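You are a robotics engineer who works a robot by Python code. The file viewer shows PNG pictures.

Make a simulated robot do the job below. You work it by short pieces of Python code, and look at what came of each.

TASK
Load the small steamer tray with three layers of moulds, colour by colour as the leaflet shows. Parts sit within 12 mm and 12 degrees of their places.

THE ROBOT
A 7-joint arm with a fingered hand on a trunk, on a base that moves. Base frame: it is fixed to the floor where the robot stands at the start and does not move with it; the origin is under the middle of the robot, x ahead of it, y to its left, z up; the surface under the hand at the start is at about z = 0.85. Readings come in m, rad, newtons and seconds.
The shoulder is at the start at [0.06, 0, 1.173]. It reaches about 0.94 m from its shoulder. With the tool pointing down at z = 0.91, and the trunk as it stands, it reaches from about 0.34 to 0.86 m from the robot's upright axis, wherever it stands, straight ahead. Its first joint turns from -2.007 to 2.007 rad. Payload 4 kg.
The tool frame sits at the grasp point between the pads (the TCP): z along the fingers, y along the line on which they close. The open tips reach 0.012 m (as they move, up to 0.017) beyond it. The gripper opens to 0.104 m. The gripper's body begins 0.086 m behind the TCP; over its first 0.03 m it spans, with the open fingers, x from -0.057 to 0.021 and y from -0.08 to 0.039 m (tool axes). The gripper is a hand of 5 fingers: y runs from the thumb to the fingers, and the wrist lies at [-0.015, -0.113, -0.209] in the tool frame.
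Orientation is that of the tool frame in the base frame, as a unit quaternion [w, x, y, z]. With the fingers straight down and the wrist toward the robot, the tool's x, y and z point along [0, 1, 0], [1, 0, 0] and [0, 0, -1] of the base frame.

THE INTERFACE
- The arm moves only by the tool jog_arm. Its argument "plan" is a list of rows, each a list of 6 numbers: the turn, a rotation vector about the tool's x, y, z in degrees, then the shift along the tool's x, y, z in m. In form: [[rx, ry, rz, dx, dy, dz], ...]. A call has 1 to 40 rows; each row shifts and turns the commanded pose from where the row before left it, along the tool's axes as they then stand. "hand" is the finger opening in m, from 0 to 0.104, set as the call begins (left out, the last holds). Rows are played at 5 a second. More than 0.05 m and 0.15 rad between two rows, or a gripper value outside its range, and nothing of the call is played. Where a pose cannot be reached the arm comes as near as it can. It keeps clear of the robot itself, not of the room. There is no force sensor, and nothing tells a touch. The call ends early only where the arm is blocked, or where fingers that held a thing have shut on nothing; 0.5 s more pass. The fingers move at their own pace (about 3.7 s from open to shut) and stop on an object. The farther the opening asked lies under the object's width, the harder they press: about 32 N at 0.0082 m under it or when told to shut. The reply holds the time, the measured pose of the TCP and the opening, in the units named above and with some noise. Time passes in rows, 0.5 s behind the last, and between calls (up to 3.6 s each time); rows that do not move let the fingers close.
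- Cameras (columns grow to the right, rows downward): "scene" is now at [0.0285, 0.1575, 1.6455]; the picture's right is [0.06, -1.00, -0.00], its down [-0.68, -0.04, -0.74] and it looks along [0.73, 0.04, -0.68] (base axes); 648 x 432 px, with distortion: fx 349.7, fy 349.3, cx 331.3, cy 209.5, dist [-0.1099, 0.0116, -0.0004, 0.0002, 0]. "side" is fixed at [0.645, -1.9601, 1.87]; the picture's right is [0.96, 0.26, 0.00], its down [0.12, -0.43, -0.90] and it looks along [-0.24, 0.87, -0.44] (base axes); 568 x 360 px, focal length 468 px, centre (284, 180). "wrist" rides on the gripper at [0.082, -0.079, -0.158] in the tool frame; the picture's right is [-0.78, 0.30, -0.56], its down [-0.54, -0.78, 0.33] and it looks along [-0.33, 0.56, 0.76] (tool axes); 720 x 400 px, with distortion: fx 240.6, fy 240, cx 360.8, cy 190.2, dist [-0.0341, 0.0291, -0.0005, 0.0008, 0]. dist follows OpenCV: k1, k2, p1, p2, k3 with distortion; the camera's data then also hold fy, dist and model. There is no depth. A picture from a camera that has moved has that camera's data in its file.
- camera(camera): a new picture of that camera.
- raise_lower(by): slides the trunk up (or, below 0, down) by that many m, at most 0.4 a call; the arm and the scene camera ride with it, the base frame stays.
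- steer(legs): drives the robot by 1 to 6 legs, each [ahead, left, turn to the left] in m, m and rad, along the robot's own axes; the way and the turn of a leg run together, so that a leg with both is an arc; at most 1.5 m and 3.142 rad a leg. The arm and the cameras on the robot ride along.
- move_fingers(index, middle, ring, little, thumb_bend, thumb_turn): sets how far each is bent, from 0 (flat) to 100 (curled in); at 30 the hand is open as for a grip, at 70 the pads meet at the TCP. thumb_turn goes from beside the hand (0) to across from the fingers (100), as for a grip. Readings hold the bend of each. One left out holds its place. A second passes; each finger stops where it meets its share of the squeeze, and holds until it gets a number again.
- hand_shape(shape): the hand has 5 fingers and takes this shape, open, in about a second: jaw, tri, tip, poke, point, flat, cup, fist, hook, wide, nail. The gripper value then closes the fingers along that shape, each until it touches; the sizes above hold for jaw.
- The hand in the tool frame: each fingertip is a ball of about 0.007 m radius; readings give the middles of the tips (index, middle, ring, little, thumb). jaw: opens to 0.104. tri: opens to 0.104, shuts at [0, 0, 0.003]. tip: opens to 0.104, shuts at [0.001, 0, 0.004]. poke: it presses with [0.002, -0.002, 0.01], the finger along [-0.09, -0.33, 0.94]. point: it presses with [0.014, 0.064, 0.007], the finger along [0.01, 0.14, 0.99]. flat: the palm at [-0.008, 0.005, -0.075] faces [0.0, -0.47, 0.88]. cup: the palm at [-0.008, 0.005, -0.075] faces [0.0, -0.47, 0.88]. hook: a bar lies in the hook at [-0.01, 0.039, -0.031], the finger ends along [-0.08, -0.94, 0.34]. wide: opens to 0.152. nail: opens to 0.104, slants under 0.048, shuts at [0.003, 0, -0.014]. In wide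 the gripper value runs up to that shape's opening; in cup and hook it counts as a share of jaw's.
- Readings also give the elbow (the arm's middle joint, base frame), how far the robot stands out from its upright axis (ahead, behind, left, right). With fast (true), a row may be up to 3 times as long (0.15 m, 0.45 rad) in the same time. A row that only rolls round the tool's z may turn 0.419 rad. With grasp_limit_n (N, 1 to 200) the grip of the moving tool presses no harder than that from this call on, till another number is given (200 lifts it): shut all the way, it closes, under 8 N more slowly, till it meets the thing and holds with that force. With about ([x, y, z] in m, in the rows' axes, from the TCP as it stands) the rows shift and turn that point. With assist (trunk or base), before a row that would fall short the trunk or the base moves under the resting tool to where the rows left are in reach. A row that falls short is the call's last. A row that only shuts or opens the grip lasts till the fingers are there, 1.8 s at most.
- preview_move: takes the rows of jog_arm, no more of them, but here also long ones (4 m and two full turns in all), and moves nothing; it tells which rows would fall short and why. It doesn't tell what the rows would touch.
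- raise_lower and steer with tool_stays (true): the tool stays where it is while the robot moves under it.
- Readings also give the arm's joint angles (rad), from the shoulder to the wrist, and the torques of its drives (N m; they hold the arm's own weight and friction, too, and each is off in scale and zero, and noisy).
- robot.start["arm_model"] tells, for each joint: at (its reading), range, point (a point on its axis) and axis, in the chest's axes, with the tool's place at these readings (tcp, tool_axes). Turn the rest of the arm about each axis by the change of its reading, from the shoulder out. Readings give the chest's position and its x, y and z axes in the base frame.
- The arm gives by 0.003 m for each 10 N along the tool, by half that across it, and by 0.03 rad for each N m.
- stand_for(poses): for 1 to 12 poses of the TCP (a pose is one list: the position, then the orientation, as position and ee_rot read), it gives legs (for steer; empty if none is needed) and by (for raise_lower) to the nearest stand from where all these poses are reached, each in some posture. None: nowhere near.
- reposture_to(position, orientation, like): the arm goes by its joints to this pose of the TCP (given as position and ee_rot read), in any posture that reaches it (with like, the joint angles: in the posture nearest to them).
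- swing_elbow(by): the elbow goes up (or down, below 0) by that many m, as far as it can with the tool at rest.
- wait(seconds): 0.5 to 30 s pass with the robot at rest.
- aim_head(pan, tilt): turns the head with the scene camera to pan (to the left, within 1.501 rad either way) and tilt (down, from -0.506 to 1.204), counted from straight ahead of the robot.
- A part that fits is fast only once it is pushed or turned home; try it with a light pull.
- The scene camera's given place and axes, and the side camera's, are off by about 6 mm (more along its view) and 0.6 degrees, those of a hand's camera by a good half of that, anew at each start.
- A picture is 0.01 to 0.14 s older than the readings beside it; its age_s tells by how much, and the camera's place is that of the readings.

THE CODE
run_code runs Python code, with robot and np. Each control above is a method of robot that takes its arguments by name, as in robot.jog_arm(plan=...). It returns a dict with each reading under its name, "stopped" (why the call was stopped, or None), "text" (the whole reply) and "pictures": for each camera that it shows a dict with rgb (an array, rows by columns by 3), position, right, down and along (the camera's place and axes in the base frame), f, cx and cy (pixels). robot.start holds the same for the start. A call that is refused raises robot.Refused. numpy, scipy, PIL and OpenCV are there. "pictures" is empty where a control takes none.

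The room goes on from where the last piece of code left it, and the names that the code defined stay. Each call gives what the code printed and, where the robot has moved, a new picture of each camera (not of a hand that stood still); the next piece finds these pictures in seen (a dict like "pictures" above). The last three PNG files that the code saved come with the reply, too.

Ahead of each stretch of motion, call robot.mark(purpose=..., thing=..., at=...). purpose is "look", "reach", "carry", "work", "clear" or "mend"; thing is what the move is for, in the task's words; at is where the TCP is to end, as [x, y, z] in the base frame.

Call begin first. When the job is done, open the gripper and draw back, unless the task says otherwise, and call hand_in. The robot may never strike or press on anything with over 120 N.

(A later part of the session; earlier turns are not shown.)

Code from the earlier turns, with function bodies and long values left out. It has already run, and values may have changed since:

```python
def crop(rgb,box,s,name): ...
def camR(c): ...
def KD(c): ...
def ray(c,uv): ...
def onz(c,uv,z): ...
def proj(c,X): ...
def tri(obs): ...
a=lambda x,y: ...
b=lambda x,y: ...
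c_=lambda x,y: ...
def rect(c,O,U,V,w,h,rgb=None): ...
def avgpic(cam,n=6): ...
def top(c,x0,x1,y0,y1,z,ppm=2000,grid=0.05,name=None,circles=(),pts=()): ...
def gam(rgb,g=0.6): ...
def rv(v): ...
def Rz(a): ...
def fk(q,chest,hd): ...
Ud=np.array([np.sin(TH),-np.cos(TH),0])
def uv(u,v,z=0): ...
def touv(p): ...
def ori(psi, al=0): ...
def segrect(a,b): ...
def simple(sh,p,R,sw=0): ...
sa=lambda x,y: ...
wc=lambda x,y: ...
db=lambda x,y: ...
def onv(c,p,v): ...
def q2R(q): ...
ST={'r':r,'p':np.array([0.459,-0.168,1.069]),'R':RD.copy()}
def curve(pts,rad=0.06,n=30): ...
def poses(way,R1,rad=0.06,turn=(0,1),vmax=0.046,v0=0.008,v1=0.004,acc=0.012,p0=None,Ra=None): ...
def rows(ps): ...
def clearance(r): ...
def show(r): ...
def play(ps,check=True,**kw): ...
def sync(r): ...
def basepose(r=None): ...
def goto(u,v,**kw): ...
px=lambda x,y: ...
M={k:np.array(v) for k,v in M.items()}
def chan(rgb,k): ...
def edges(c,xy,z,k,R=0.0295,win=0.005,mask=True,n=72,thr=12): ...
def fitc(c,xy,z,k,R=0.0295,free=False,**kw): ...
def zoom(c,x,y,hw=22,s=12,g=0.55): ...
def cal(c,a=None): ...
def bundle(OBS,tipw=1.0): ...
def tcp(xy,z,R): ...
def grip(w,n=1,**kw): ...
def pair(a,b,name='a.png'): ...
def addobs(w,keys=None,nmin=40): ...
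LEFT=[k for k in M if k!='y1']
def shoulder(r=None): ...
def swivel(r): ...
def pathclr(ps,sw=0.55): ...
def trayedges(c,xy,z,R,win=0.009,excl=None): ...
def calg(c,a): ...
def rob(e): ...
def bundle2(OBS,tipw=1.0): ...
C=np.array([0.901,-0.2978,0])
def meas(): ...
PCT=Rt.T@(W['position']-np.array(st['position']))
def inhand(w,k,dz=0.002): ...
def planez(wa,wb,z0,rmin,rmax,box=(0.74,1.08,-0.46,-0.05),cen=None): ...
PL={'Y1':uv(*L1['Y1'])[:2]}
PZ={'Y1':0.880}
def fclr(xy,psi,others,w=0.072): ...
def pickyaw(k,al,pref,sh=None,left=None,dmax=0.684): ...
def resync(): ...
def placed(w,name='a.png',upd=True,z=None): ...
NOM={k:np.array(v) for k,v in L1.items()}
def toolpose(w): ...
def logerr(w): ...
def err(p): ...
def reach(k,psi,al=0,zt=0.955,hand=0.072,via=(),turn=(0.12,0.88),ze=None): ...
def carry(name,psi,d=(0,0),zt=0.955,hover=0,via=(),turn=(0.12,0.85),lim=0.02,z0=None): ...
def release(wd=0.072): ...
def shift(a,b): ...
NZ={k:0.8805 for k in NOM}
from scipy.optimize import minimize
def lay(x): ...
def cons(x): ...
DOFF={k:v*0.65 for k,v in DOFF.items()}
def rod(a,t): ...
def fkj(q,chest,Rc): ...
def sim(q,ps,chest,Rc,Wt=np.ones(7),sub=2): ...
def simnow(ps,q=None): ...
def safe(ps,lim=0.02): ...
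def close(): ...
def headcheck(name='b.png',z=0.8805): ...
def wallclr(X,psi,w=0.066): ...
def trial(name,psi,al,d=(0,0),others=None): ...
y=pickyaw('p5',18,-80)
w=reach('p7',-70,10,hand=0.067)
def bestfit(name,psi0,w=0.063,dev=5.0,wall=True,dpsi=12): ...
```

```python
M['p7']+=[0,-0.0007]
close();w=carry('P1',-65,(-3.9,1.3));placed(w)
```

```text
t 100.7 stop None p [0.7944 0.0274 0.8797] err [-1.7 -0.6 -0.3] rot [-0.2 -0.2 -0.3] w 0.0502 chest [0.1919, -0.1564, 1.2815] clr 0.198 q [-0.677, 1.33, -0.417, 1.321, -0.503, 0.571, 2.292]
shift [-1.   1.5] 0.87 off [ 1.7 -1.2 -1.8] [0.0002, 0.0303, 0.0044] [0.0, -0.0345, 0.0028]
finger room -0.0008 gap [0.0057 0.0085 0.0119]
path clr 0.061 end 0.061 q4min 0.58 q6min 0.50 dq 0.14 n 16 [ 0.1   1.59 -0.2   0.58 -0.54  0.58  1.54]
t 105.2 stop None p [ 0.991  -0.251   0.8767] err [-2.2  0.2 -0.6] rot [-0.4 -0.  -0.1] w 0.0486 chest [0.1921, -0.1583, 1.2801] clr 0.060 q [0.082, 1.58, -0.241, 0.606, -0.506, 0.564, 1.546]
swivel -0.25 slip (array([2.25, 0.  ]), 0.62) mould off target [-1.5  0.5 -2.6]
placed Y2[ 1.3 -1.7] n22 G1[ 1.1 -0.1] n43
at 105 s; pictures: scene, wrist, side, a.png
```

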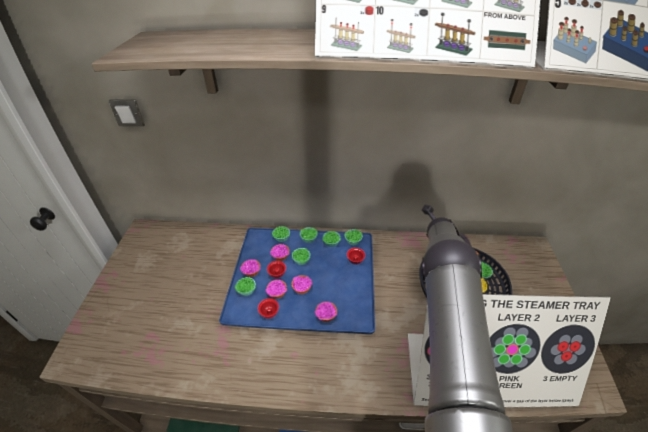

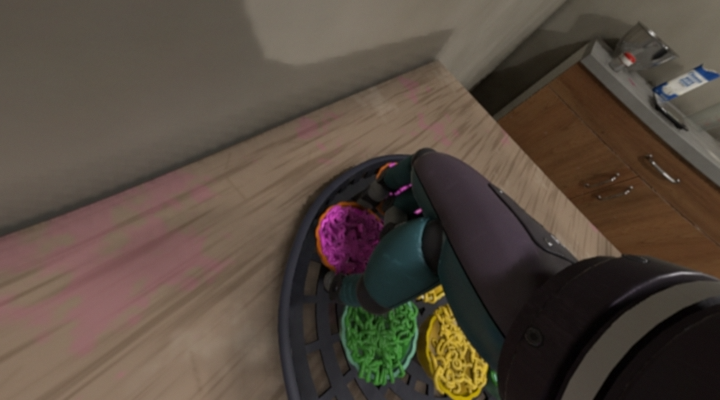

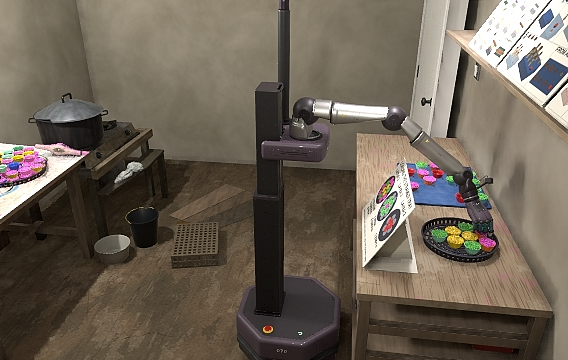

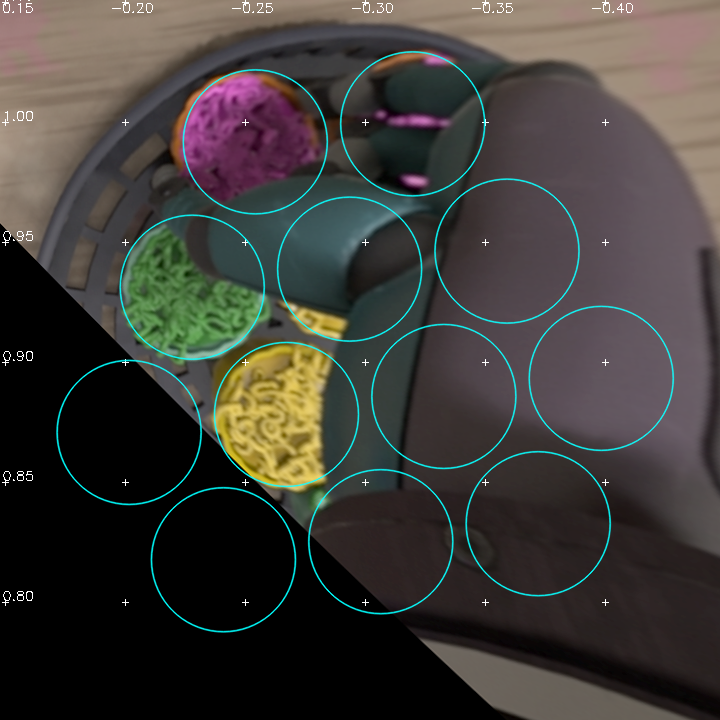

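```python
def liftout(dz=0.028):
    ps=poses([ST['p']+[0,0,dz]],ST['R'],v0=0.004,v1=0.012,acc=0.005);return play(ps)
release(0.063);liftout()
y=pickyaw('p2',-15,0);print(y)
w=reach('p2',y[0],-15,turn=(0.04,0.88));headcheck()
```

```text
t 106.7 stop None p [ 0.991  -0.2511  0.8769] err [-2.2  0.1 -0.4] rot [-0.4 -0.  -0.1] w 0.0635 chest [0.1921, -0.1583, 1.2801] clr 0.060 q [0.082, 1.58, -0.241, 0.606, -0.506, 0.565, 1.545]
settled (array([-0.75,  1.25]), 0.87) [-0.0007, 0.0377, 0.0037] [0.0005, -0.0401, 0.0028]
placed Y2[ 1.2 -1.7] n22 G1[ 0.9 -0.1] n42 P1[-5.  -1.4] n28
t 107.9 stop None p [ 0.9921 -0.2512  0.905 ] err [-1.1 -0.  -0.3] rot [-0.4 -0.  -0.1] w 0.0635 chest [0.1921, -0.1583, 1.2801] clr 0.084 q [0.075, 1.506, -0.239, 0.675, -0.499, 0.565, 1.529]
(44, np.float64(0.0093), np.float64(0.682), 27)
path clr 0.094 end 0.232 q4min 0.46 q6min 0.11 dq 0.20 n 22 [-0.55  1.65  0.46  0.46 -1.    0.47  0.28]
t 113.4 stop None p [0.8238 0.3648 0.8784] err [-1.1  0.8 -2.7] rot [-0.3 -0.3 -0.1] w 0.0724 chest [0.1913, -0.156, 1.282] clr 0.240 q [-0.552, 1.644, 0.431, 0.475, -1.002, 0.457, 0.3]
swivel 0.41 mould in tool [ 1.6 -0.1  4.7]
seen off (array([-4.2,  0.3]), 29)
g5[-0.7 -0.5] g9[-0.4  0. ] r1[-0.4 -0.3]
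head Y1[-1.6  0.8] Y2[-0.4  0.5] Y3[-0.2 -0.1] G2[-2.6 -1.7] G1[-1.3 -0.4] G3[-2.3  1.4] P2[1.5 0.7] P1[-6.5 -0.1]
at 113 s; pictures: scene, wrist, side, a.png, b.png
```

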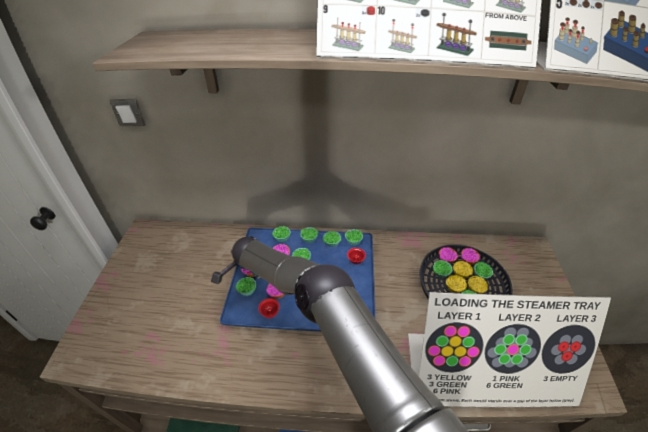

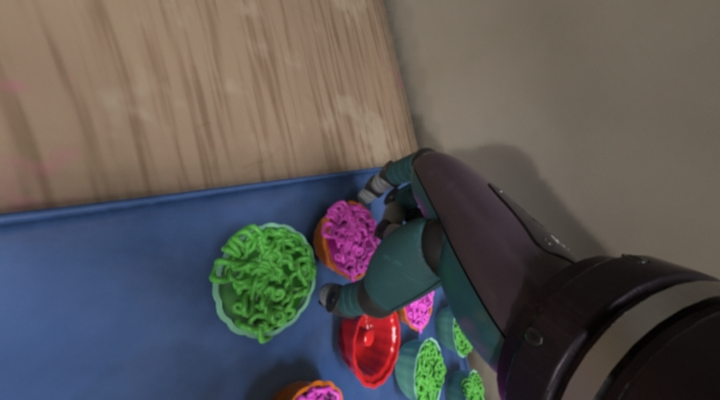

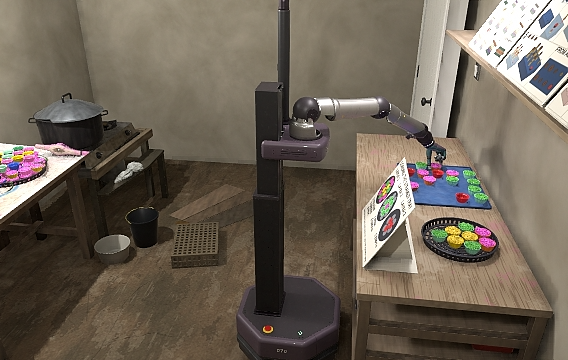

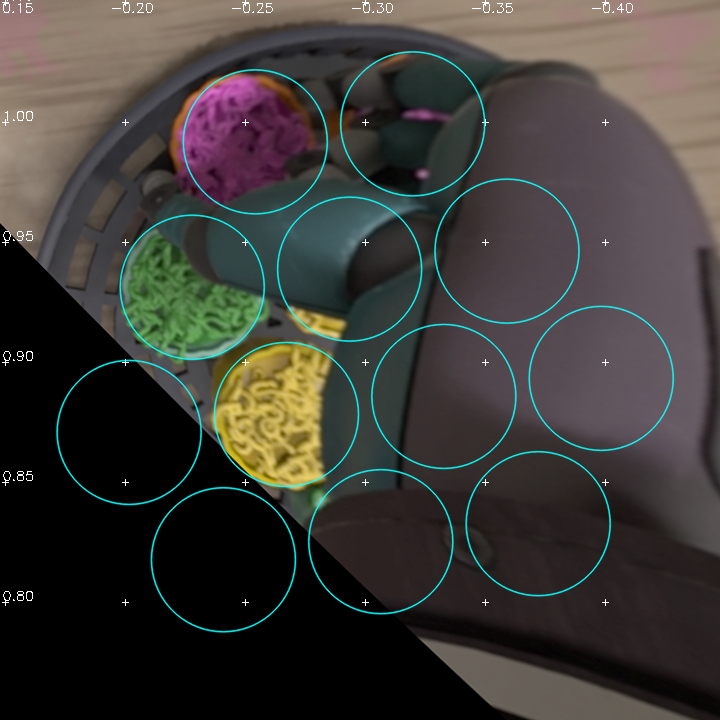

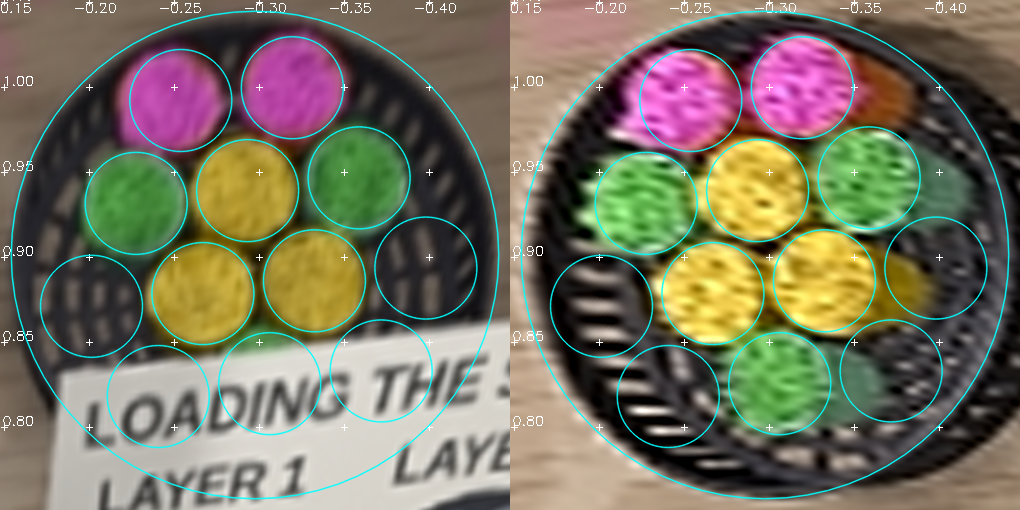

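```python
close();ST['off'][1]-=0.0006
def trypath(name,psi,zt=0.955,via=(),turn=(0.12,0.85),z0=None):
    R1=ori(psi,ST['al']);t=uv(*NOM[name],NZ[name])-R1@ST['off'];p=ST['p']
    ps=poses([np.r_[p[:2],z0 or zt]]+list(via)+[np.r_[t[:2],zt],t],R1,rad=0.04,turn=turn,v0=0.005,v1=0.002)
    try: safe(ps)
    except AssertionError: print('  unsafe')
for tn in [(0.08,0.5),(0.08,0.7),(0.1,0.88)]: trypath('P4',-38,turn=tn)
```

```text
t 115.0 stop None p [0.8237 0.3646 0.8783] err [-1.2  0.6 -2.8] rot [-0.3 -0.2 -0.2] w 0.0513 chest [0.1914, -0.156, 1.282] clr 0.236 q [-0.55, 1.642, 0.431, 0.476, -1.002, 0.457, 0.302]
shift [ 1.  -1.5] 0.91 off [-0.9  0.4 -2. ] [-0.0002, 0.0322, 0.0044] [0.0001, -0.0333, 0.0031]
path clr 0.048 end 0.048 q4min 0.50 q6min 0.34 dq 0.22 n 27 [ 0.3   1.42 -0.16  0.96 -0.91  0.34  1.09]
path clr 0.048 end 0.048 q4min 0.50 q6min 0.27 dq 0.19 n 24 [ 0.29  1.42 -0.19  0.96 -0.85  0.33  1.06]
path clr 0.048 end 0.048 q4min 0.50 q6min 0.07 dq 0.19 n 24 [ 0.28  1.43 -0.21  0.96 -0.81  0.32  1.04]
at 115 s; pictures: scene, wrist, side
```

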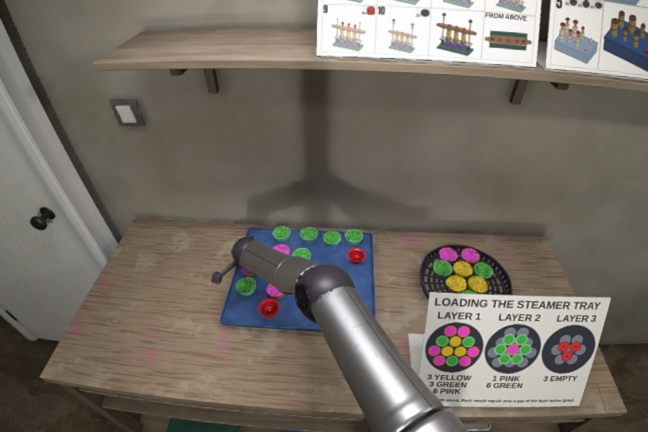

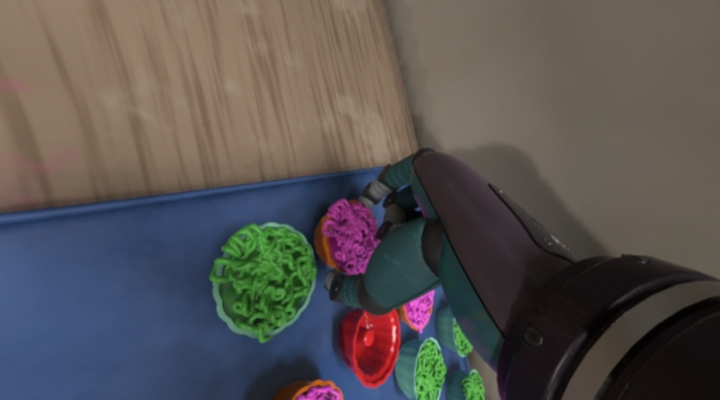

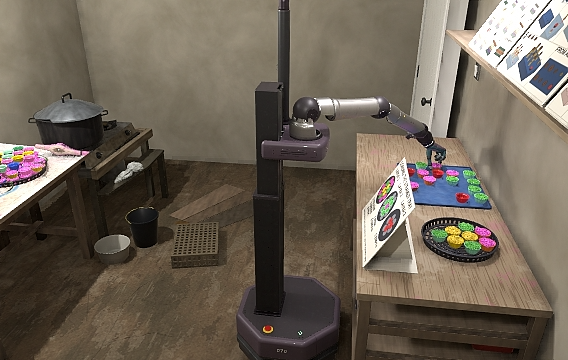

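```python
w=carry('P4',-38,DOFF['P4'],turn=(0.08,0.68));placed(w)
```

```text
finger room 0.0118 gap [0.0037 0.0074 0.0553]
path clr 0.048 end 0.048 q4min 0.50 q6min 0.28 dq 0.19 n 26 [ 0.3   1.43 -0.18  0.93 -0.85  0.35  1.05]
t 121.4 stop None p [ 0.895  -0.3999  0.8785] err [-2.5 -0.5  1.2] rot [-0.1  0.1  0.2] w 0.0507 chest [0.1919, -0.1585, 1.2831] clr 0.049 q [0.293, 1.422, -0.18, 0.958, -0.871, 0.337, 1.072]
swivel -0.20 slip (array([ 1.25, -0.75]), 0.56) mould off target [-2.2 -0.3  0.9]
placed Y1[-0.   0.2] n72 Y2[ 1.4 -1.7] n40 Y3[ 1.4 -1.9] n69 G2[ 0.  -2.4] n72 G3[-0.7 -0.6] n32 P2[3.5 0.7] n69 P1[-5.4  0.1] n28
at 121 s; pictures: scene, wrist, side, a.png
```

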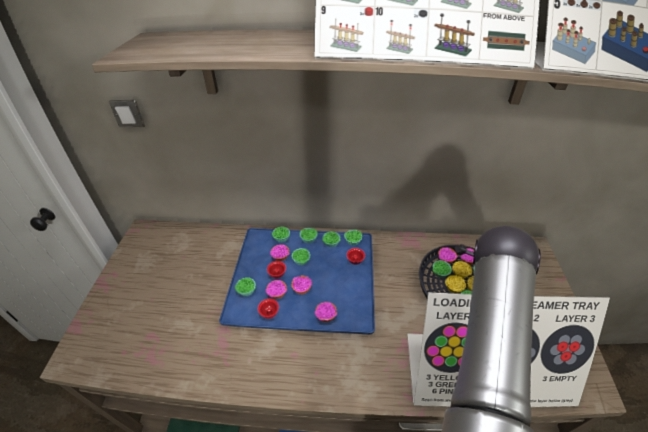

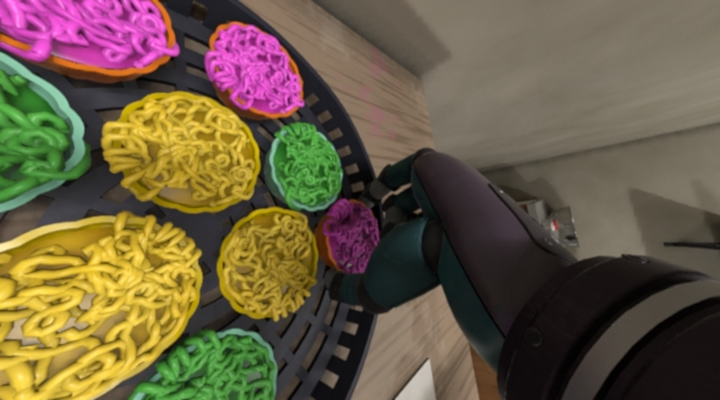

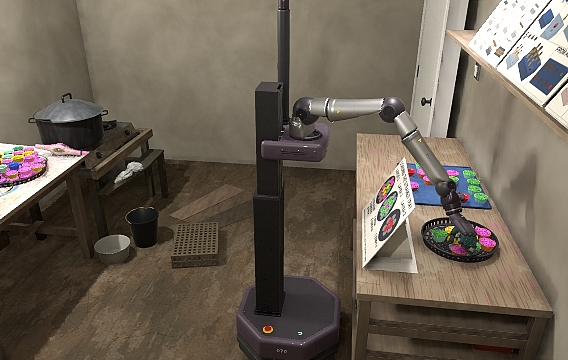

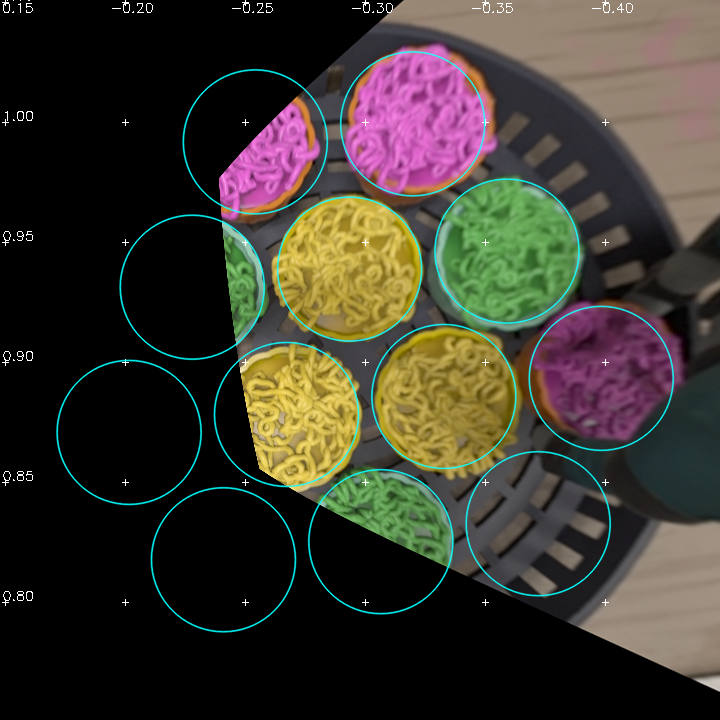

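```python
NZ={k:0.881 for k in NOM}
release(0.067)
w=reach('p6',-57,-18,hand=0.067,via=[uv(-0.22,-0.04,0.96)],turn=(0.1,0.6));headcheck(None)
print({k:np.round((touv(PL[k])-NOM[k])*1000,1) for k in PL});bestfit('P6',-60,dev=4.2)
```

```text
t 123.1 stop None p [ 0.8954 -0.3989  0.8764] err [-2.1  0.5 -0.9] rot [-0.2  0.1  0.3] w 0.067 chest [0.1918, -0.1584, 1.2831] clr 0.048 q [0.291, 1.422, -0.182, 0.958, -0.871, 0.335, 1.073]
settled (array([ 0.75, -0.25]), 0.84) [-0.0001, 0.0401, 0.004] [0.0, -0.042, 0.0032]
placed Y1[-0.1  0.4] n72 Y2[ 1.4 -1.3] n40 Y3[ 1.4 -1.5] n68 G2[-0.2 -1.9] n72 G3[-0.9  0.2] n33 P2[3.2 0.8] n69 P1[-5.5  0.2] n28 P4[2.  3.9] n24
path clr 0.057 end 0.259 q4min 0.96 q6min 0.35 dq 0.11 n 19 [-0.65  1.38 -0.11  1.05 -0.59  1.12  1.88]
t 128.0 stop None p [0.7168 0.1021 0.8794] err [-1.3  0.3 -0.6] rot [-0.1  0.1 -0.2] w 0.0681 chest [0.1913, -0.1552, 1.2826] clr 0.259 q [-0.644, 1.377, -0.093, 1.059, -0.611, 1.119, 1.895]
swivel -0.09 mould in tool [ 1.4 -0.8  3.9]
seen off None
p4[-1. -1.]
head Y1[-1.   1.8] Y2[-0.7  0.3] Y3[0.  0.3] G2[-2.2 -1.1] G1[-1.3 -0.7] G3[-3.6  1.9] P2[1.4 0.5] P1[-6.6 -0.7] P4[0.5 2.6]
{'Y1': array([-0.1,  0.4]), 'Y2': array([ 0.5, -0.9]), 'Y3': array([ 1.4, -1.5]), 'G2': array([-0.2, -1.9]), 'G1': array([ 0.9, -0.1]), 'G3': array([-2.2,  1.6]), 'P2': array([3.2, 0.8]), 'P1': array([-4.6, -0.2]), 'P4': array([1.2, 0.6])}
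P6 [-0.1 -2.9  0.7  3.3]
at 128 s; pictures: scene, wrist, side, a.png
```

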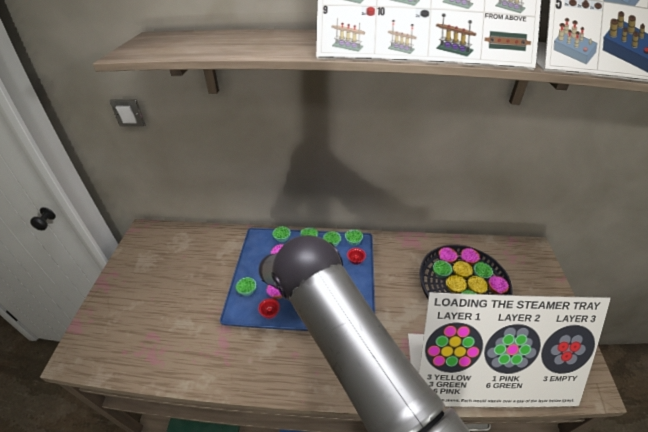

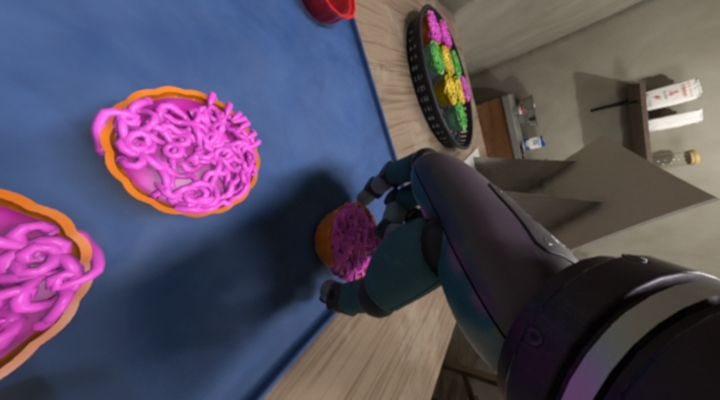

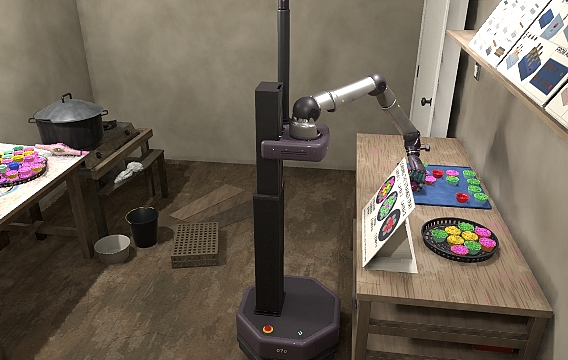

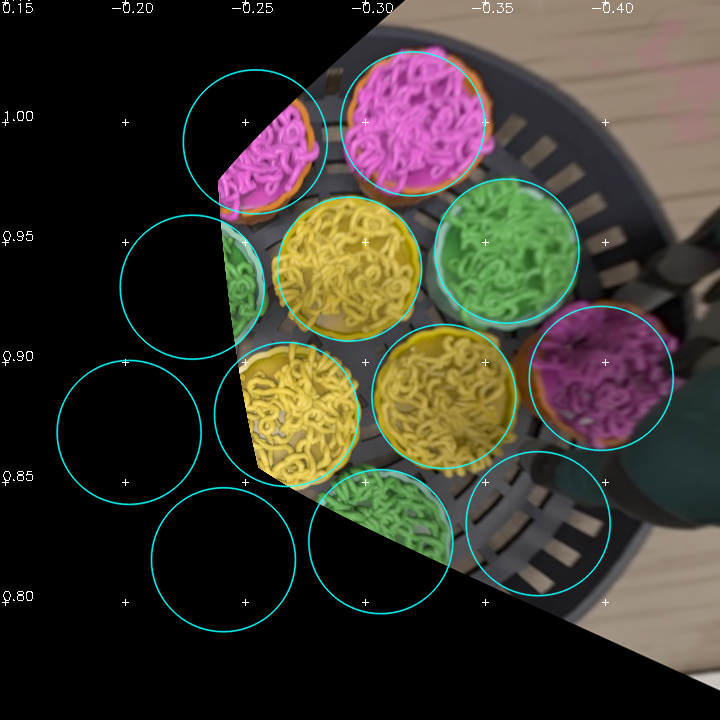

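```python
M['p6']+=[-0.0005,-0.0005]
close();ST['off'][1]-=0.0004
w=carry('P6',-59,(0.5,-2.7),via=[uv(-0.22,-0.065,0.96)]);placed(w)
```

```text
t 129.7 stop None p [0.7169 0.102  0.8794] err [-1.2  0.2 -0.6] rot [-0.1  0.1 -0.2] w 0.0488 chest [0.1913, -0.1551, 1.2826] clr 0.259 q [-0.644, 1.377, -0.093, 1.059, -0.611, 1.119, 1.895]
shift [0.25 0.  ] 0.87 off [-2.2 -0.6 -2.2] [-0.0005, 0.0309, 0.0045] [-0.0001, -0.0345, 0.003]
finger room -0.0010 gap [0.0066 0.0088 0.0092]
path clr 0.048 end 0.048 q4min 1.08 q6min 0.57 dq 0.08 n 19 [ 0.15  1.39 -0.28  1.09 -0.79  0.57  1.41]
t 134.2 stop None p [ 0.8319 -0.3749  0.8784] err [-1.9 -2.1  1.5] rot [-0.2 -0.1 -0.3] w 0.0496 chest [0.1919, -0.1579, 1.2826] clr 0.046 q [0.133, 1.384, -0.293, 1.105, -0.78, 0.562, 1.422]
swivel -0.30 slip (array([ 0.75, -0.5 ]), 0.5) mould off target [-0.1 -2.  -0.5]
placed Y1[1.2 0.3] n72 Y2[ 2.4 -1.4] n72 Y3[ 2.4 -1.6] n71 G2[ 0.7 -2.1] n72 G3[0.7 0.6] n61 P2[4.  0.4] n27 P4[3. 2.] n54
at 134 s; pictures: scene, wrist, side, a.png
```

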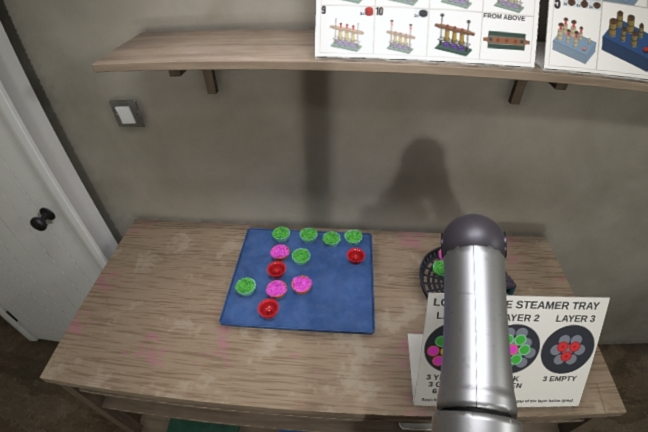

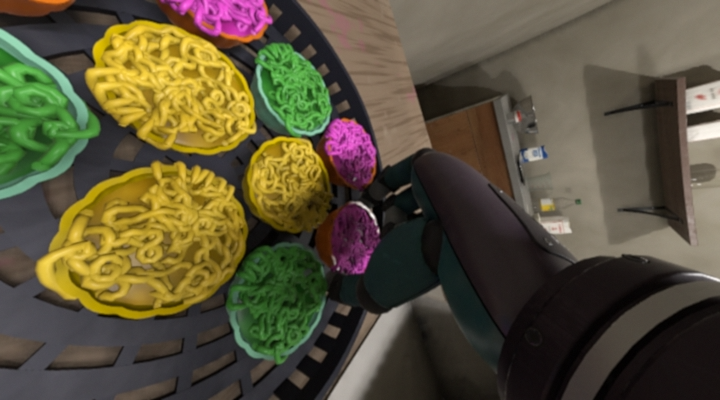

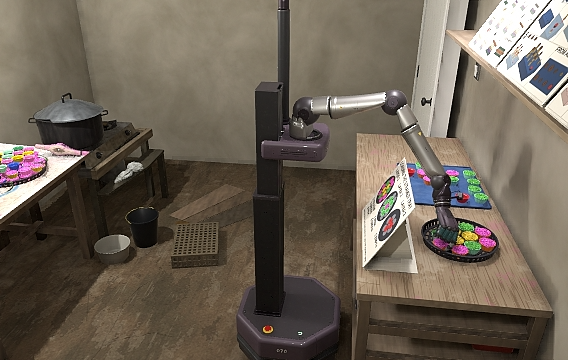

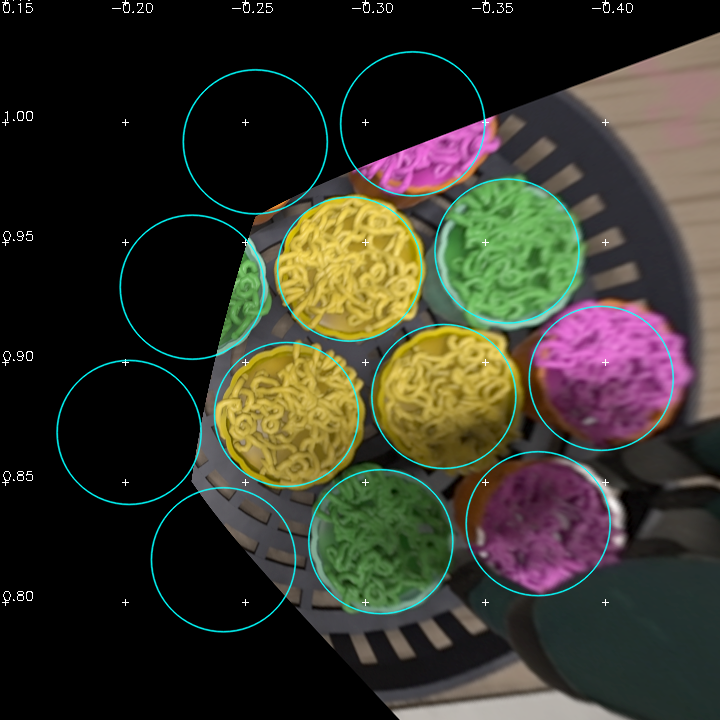

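```python
def pickyaw(k,al,pref,sh=None,left=None,dmax=0.684):
    sh=shoulder() if sh is None else sh;best=None
    for ps in range(-124,70,2):
        R=ori(ps,al);p=tcp(M[k],0.875,R);d,cl,an=simple(sh,p,R,0.5)
        if not d<dmax or cl<0.04 or touv(p+R@PCT)[1]>0.15 or an>95: continue
        fc=fclr(M[k],ps,[M[j] for j in (left or LEFT) if j!=k])
        sc=min(fc,0.009)*1e4-abs(ps-pref)*0.5-max(0,20-an)*2
        if best is None or sc>best[0]: best=(sc,ps,float(round(fc,4)),float(round(d,3)),round(an))
    return best and best[1:]
release(0.063);liftout()
y=pickyaw('p4',16,-100);print(y)
w=reach('p4',y[0],16,via=[uv(-0.22,-0.06,0.96)],turn=(0.15,0.88));headcheck()
```

```text
t 135.7 stop None p [ 0.8315 -0.3741  0.8766] err [-2.3 -1.3 -0.3] rot [-0.2 -0.1 -0.3] w 0.0642 chest [0.1919, -0.1579, 1.2826] clr 0.047 q [0.131, 1.386, -0.295, 1.105, -0.778, 0.562, 1.424]
settled (array([0.75, 0.  ]), 0.83) [0.0005, 0.0382, 0.0041] [-0.0008, -0.0393, 0.003]
placed Y1[0.2 0.9] n72 Y2[ 1.2 -1.3] n72 Y3[ 1.6 -1. ] n68 G2[-0.  -1.4] n72 G3[-0.2  0.5] n61 P2[3.  1.3] n27 P4[3.3 4.8] n55
t 136.8 stop None p [ 0.8317 -0.3713  0.9041] err [-2.1  1.5 -0.8] rot [-0.2 -0.1 -0.3] w 0.0641 chest [0.1917, -0.1578, 1.2826] clr 0.061 q [0.126, 1.318, -0.293, 1.157, -0.771, 0.569, 1.398]
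(-34, 0.0103, 0.565, 44)
path clr 0.070 end 0.265 q4min 1.16 q6min 0.20 dq 0.09 n 19 [-0.85  1.37 -0.46  1.27 -0.76  0.22  2.24]
t 141.8 stop None p [0.793  0.1885 0.8796] err [-1.4 -1.4 -0.6] rot [-0.4  0.2  0.1] w 0.0733 chest [0.1909, -0.1556, 1.2816] clr 0.265 q [-0.852, 1.368, -0.461, 1.278, -0.777, 0.22, 2.257]
swivel -0.49 mould in tool [ 1.4 -0.5  5.7]
seen off (array([-0.2, -0.2]), 30)
g1[1.9 0.5] g2[1.8 0.1] g3[ 2.1 -0.8] g4[ 1.  -0.4] g5[ 1.4 -0. ] p1[1.6 0.2] p3[0.3 0.2] r1[0.6 0.5] r3[ 1.3 -0.9]
head Y1[-1.4  0.9] Y2[0.5 0.9] Y3[ 0.3 -0.2] G2[-2.3 -1. ] G1[-1.2 -0.5] G3[-1.5  1.8] P2[1.5 0.8] P1[-6.3  0.1] P4[1.5 4.8] P6[ 0.5 -1.5]
at 142 s; pictures: scene, wrist, side, a.png, b.png
```

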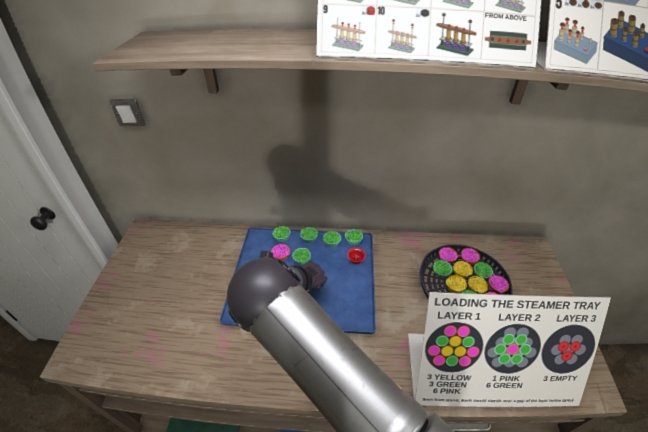

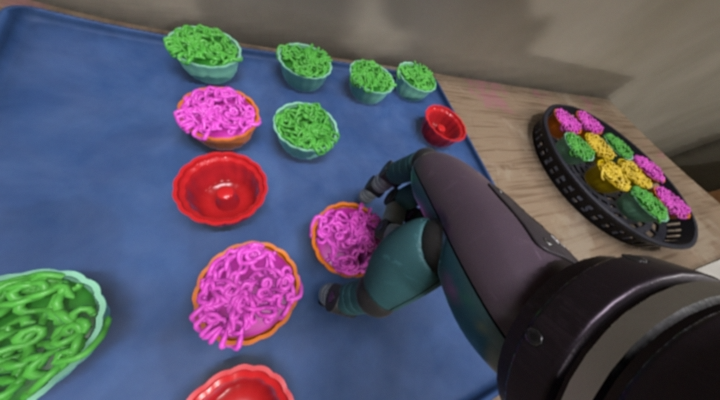

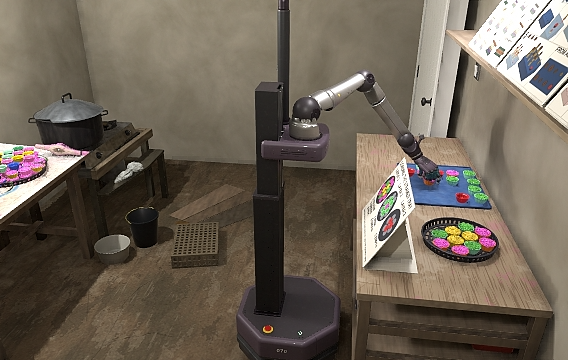

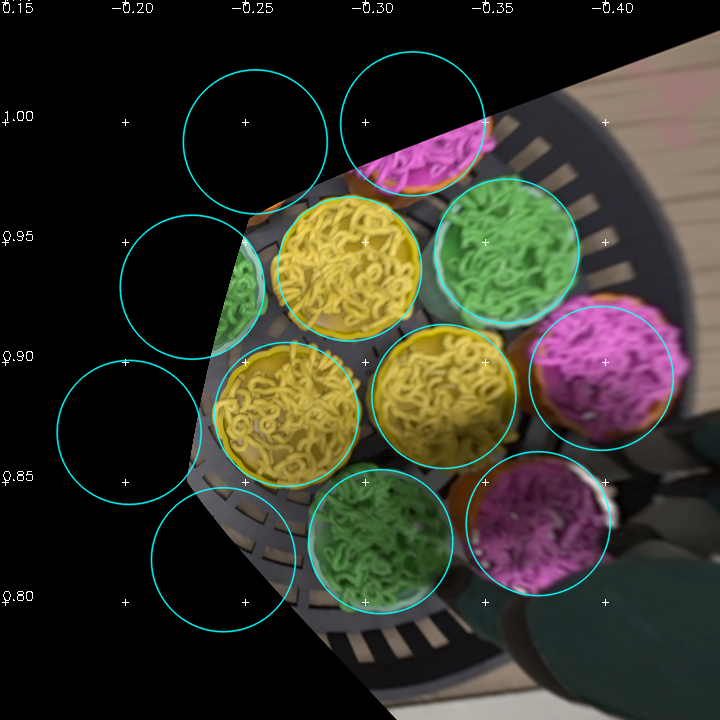

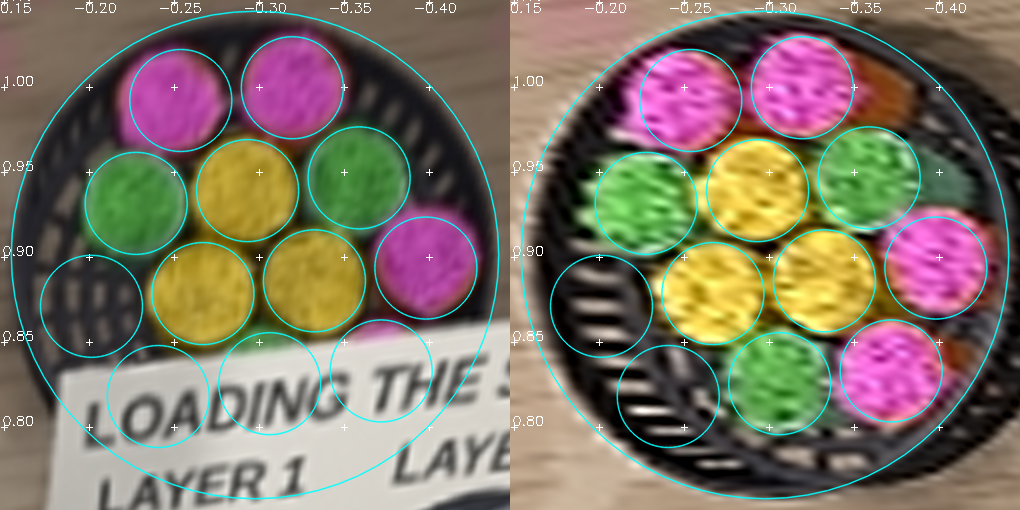

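```python
close();ST['off'][1]-=0.0004
w=carry('P3',-141,(-1.0,2.5),turn=(0.12,0.86));placed(w)
```

```text
t 143.7 stop None p [0.793  0.1884 0.8795] err [-1.4 -1.5 -0.7] rot [-0.4  0.2  0.1] w 0.0493 chest [0.1909, -0.1556, 1.2816] clr 0.265 q [-0.852, 1.368, -0.461, 1.278, -0.777, 0.22, 2.257]
shift [ 0.25 -1.5 ] 0.96 off [ 3.1  0.1 -1.4] [-0.0001, 0.0304, 0.0041] [0.0002, -0.0344, 0.0032]
finger room 0.0117 gap [0.0048 0.0084 0.0546]
path clr 0.057 end 0.057 q4min 0.37 q6min 0.22 dq 0.12 n 22 [-0.09  1.7  -0.42  0.37 -0.15  1.48  2.66]
t 148.5 stop None p [ 0.8707 -0.1987  0.8781] err [-1.8 -0.1 -0.2] rot [-0.3 -0.   0.2] w 0.0493 chest [0.192, -0.157, 1.2808] clr 0.058 q [-0.106, 1.691, -0.438, 0.41, -0.129, 1.457, 2.662]
swivel -0.43 slip (array([-0.25, -1.  ]), 0.76) mould off target [ 1.5  0.1 -1.3]
placed Y1[0.3 0.8] n72 Y2[ 2.  -0.4] n72 Y3[ 1.5 -0.2] n71 G2[-0.3 -1.4] n72 G1[0.6 0.2] n72 G3[-0.1  1.8] n72 P2[3.3 0.9] n70 P1[-5.   0.1] n72 P4[3.1 5.2] n71 P6[ 1.6 -1.2] n71
at 149 s; pictures: scene, wrist, side, a.png
```

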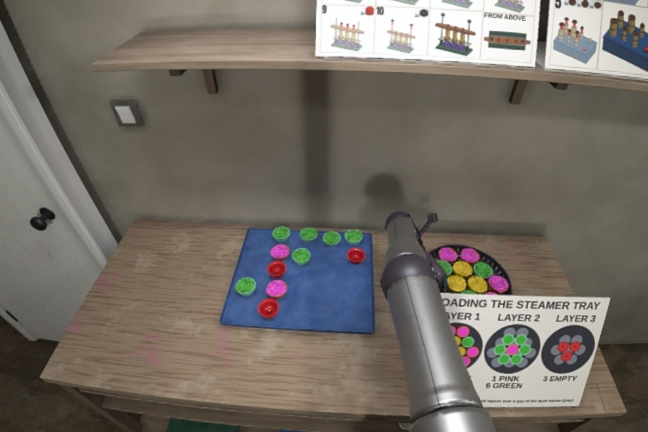

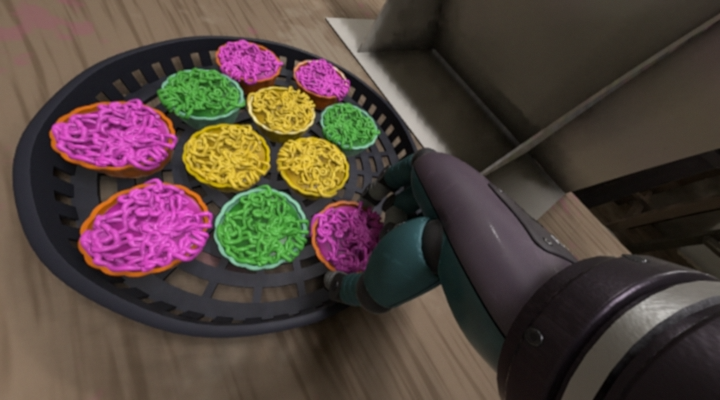

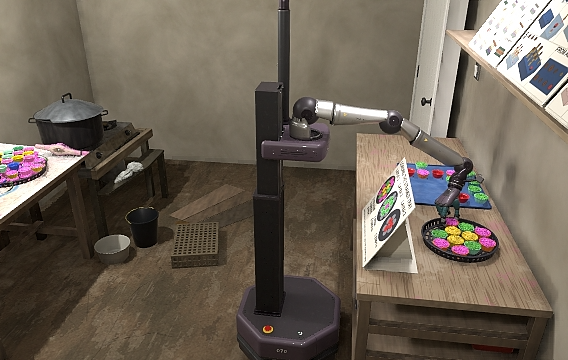

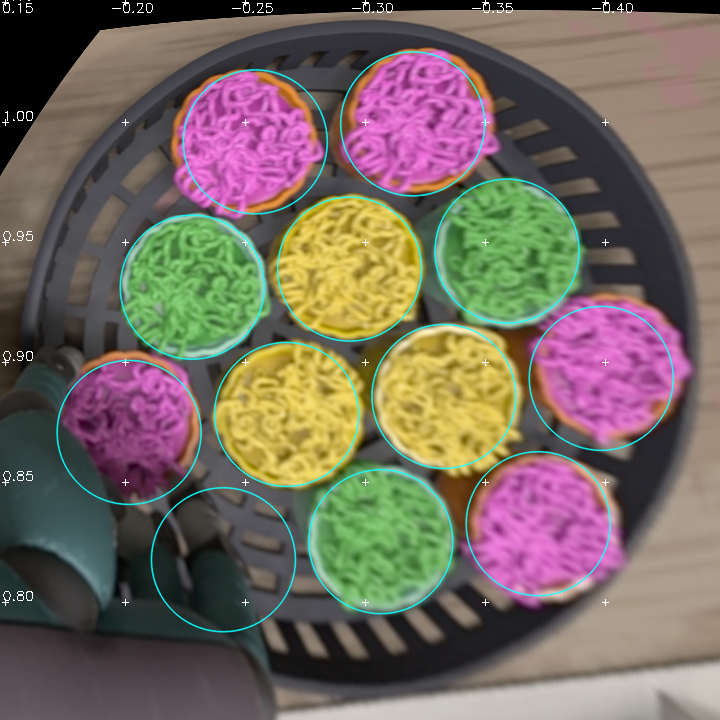

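```python
WP3=w
release(0.064);liftout()
y=pickyaw('p3',4,-100);print(y)
w=reach('p3',y[0],4,turn=(0.05,0.8));headcheck(None)
print({k:np.round((touv(PL[k])-NOM[k])*1000,1) for k in PL});bestfit('P5',-120,dev=4.6)
```

```text
t 150.9 stop None p [ 0.8702 -0.1983  0.8784] err [-2.3  0.3  0.1] rot [-0.3 -0.   0.1] w 0.0652 chest [0.192, -0.1572, 1.2808] clr 0.061 q [-0.108, 1.688, -0.436, 0.415, -0.127, 1.456, 2.663]
settled (array([0., 2.]), 0.93) [-0.0003, 0.0388, 0.0034] [-0.0006, -0.0398, 0.003]
placed Y1[-1.8  1. ] n72 Y2[-0.3 -0.3] n72 Y3[-0.6 -0.1] n71 G2[-2.5 -1.2] n72 G1[-1.6  0.3] n72 G3[-2.1  1.9] n72 P2[1.1 1.1] n70 P1[-7.3  0.2] n72 P4[0.9 5.3] n71 P6[-0.5 -1.2] n70 P3[-2.4  4.4] n29
t 152.1 stop None p [ 0.8704 -0.1996  0.906 ] err [-2.1 -1.  -0.3] rot [-0.3 -0.   0.2] w 0.0644 chest [0.1921, -0.157, 1.2808] clr 0.084 q [-0.131, 1.602, -0.44, 0.52, -0.129, 1.436, 2.646]
(-66, 0.0176, 0.682, 79)
path clr 0.094 end 0.310 q4min 0.45 q6min 1.08 dq 0.15 n 18 [-0.79  1.64 -0.24  0.45 -0.4   1.27  2.13]
t 156.8 stop None p [0.7629 0.2608 0.8786] err [-1.3  0.4 -1.9] rot [ 0.1  0.1 -0.3] w 0.0713 chest [0.1901, -0.1557, 1.282] clr 0.311 q [-0.792, 1.635, -0.22, 0.457, -0.421, 1.267, 2.136]
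swivel -0.20 mould in tool [-0.4  0.3  3. ]
seen off (array([-0.1,  1.7]), 28)
g5[-0.5  1. ] g9[-0.2  0.9] p1[-0.2  0.8] r1[-0.3  1.1] r2[1.5 0.9] r3[-1.   2.9]
head Y1[-3.6  1.3] Y2[-1.9  0.4] Y3[-1.7 -0.1] G2[-4.6 -1. ] G1[-2.6 -0.2] G3[-4.   1.3] P2[-0.7  0.8] P1[-8.6 -0.4] P4[-0.8  5. ] P6[-0.2 -1.8] P3[-3.6  3. ]
{'Y1': array([-1.8,  1. ]), 'Y2': array([-0.3, -0.3]), 'Y3': array([-0.6, -0.1]), 'G2': array([-2.5, -1.2]), 'G1': array([-1.6,  0.3]), 'G3': array([-2.1,  1.9]), 'P2': array([1.1, 1.1]), 'P1': array([-7.3,  0.2]), 'P4': array([0.9, 5.3]), 'P6': array([-0.5, -1.2]), 'P3': array([-1.4,  3.6])}
P5 [ 0.1 -2.9 -3.3  3.3]
at 157 s; pictures: scene, wrist, side, a.png
```

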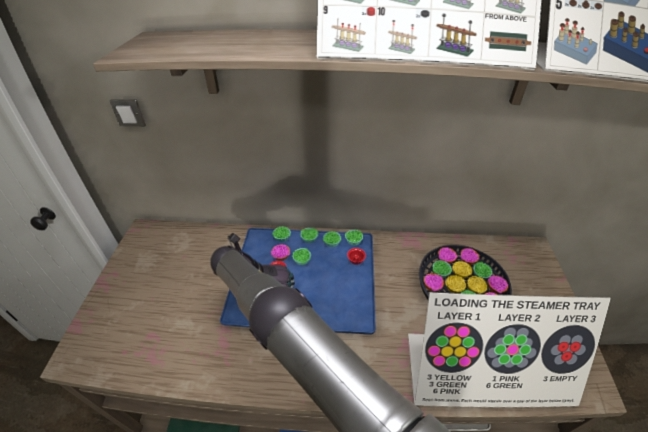

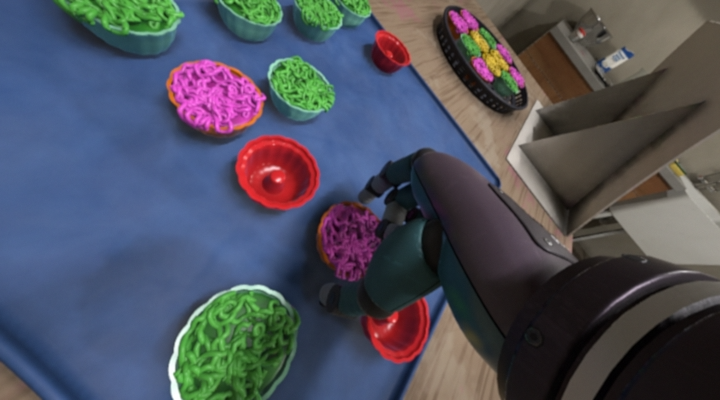

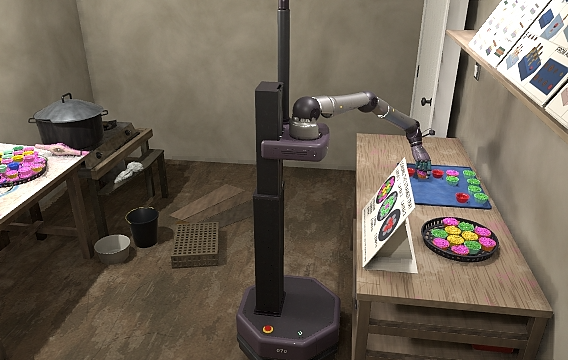

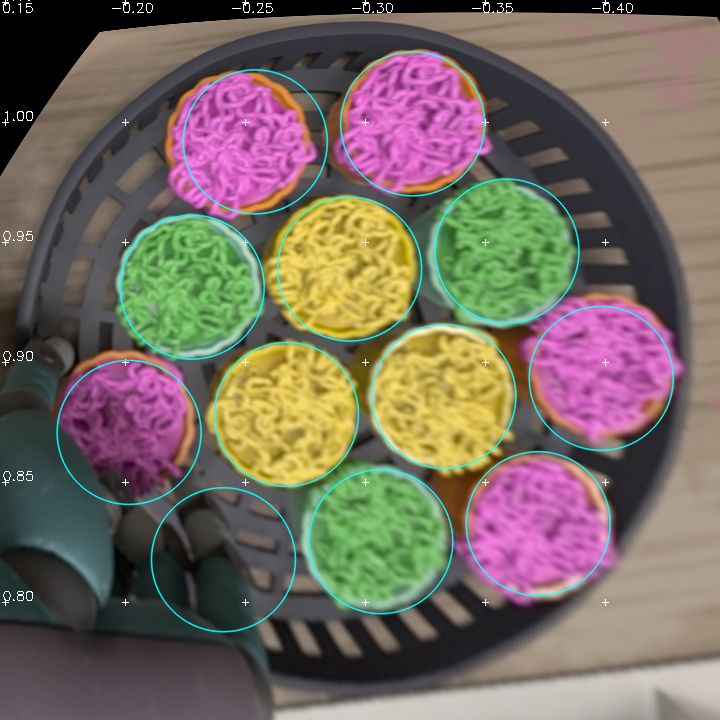

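```python
C=C-0.0018*Ud
PL['P3']=uv(*(NOM['P3']+[0,0.0038]))[:2]
d,ps_=bestfit('P5',-120,dev=4.6)
M['p3']+=[0,0.0005]
close();ST['off'][1]-=0.0003
w=carry('P5',ps_,d,via=[uv(-0.25,-0.07,0.957)],turn=(0.12,0.86));placed(w)
```

```text
P5 [ 0.7 -3.4 -2.9  4.2]
t 158.7 stop None p [0.7634 0.2595 0.8779] err [-0.8 -0.9 -2.6] rot [-0.   0.1 -0.3] w 0.0494 chest [0.1901, -0.1557, 1.282] clr 0.311 q [-0.791, 1.635, -0.22, 0.459, -0.421, 1.265, 2.135]
shift [ 0.5  -0.75] 0.94 off [ 0.4 -0.4 -3. ] [-0.001, 0.0321, 0.004] [0.0002, -0.0331, 0.0027]
finger room 0.0015 gap [0.0052 0.0091 0.0127]
path clr 0.070 end 0.070 q4min 0.48 q6min 1.08 dq 0.18 n 20 [-0.11  1.45 -0.38  0.95 -0.21  1.08  2.29]
t 163.5 stop None p [ 0.8127 -0.2423  0.8771] err [-2.1 -1.7 -0.6] rot [-0.2  0.1  0.1] w 0.0491 chest [0.1922, -0.1569, 1.2818] clr 0.069 q [-0.112, 1.438, -0.377, 0.977, -0.223, 1.066, 2.304]
swivel -0.37 slip (array([-0.5, -1. ]), 0.69) mould off target [-1.6 -1.3 -0.2]
placed Y1[ 0.2 -1. ] n72 Y2[ 1.5 -2.5] n72 Y3[ 1.5 -2.5] n72 G2[-0.3 -3.2] n72 G1[ 0.4 -1.8] n72 G3[-0.3 -0.3] n60 P2[ 2.9 -0.7] n34 P1[-6.9 -2.3] n26 P4[3.1 3. ] n72 P6[ 1.7 -3.7] n69 P3[0.1 1.8] n64
at 164 s; pictures: scene, wrist, side, a.png
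```

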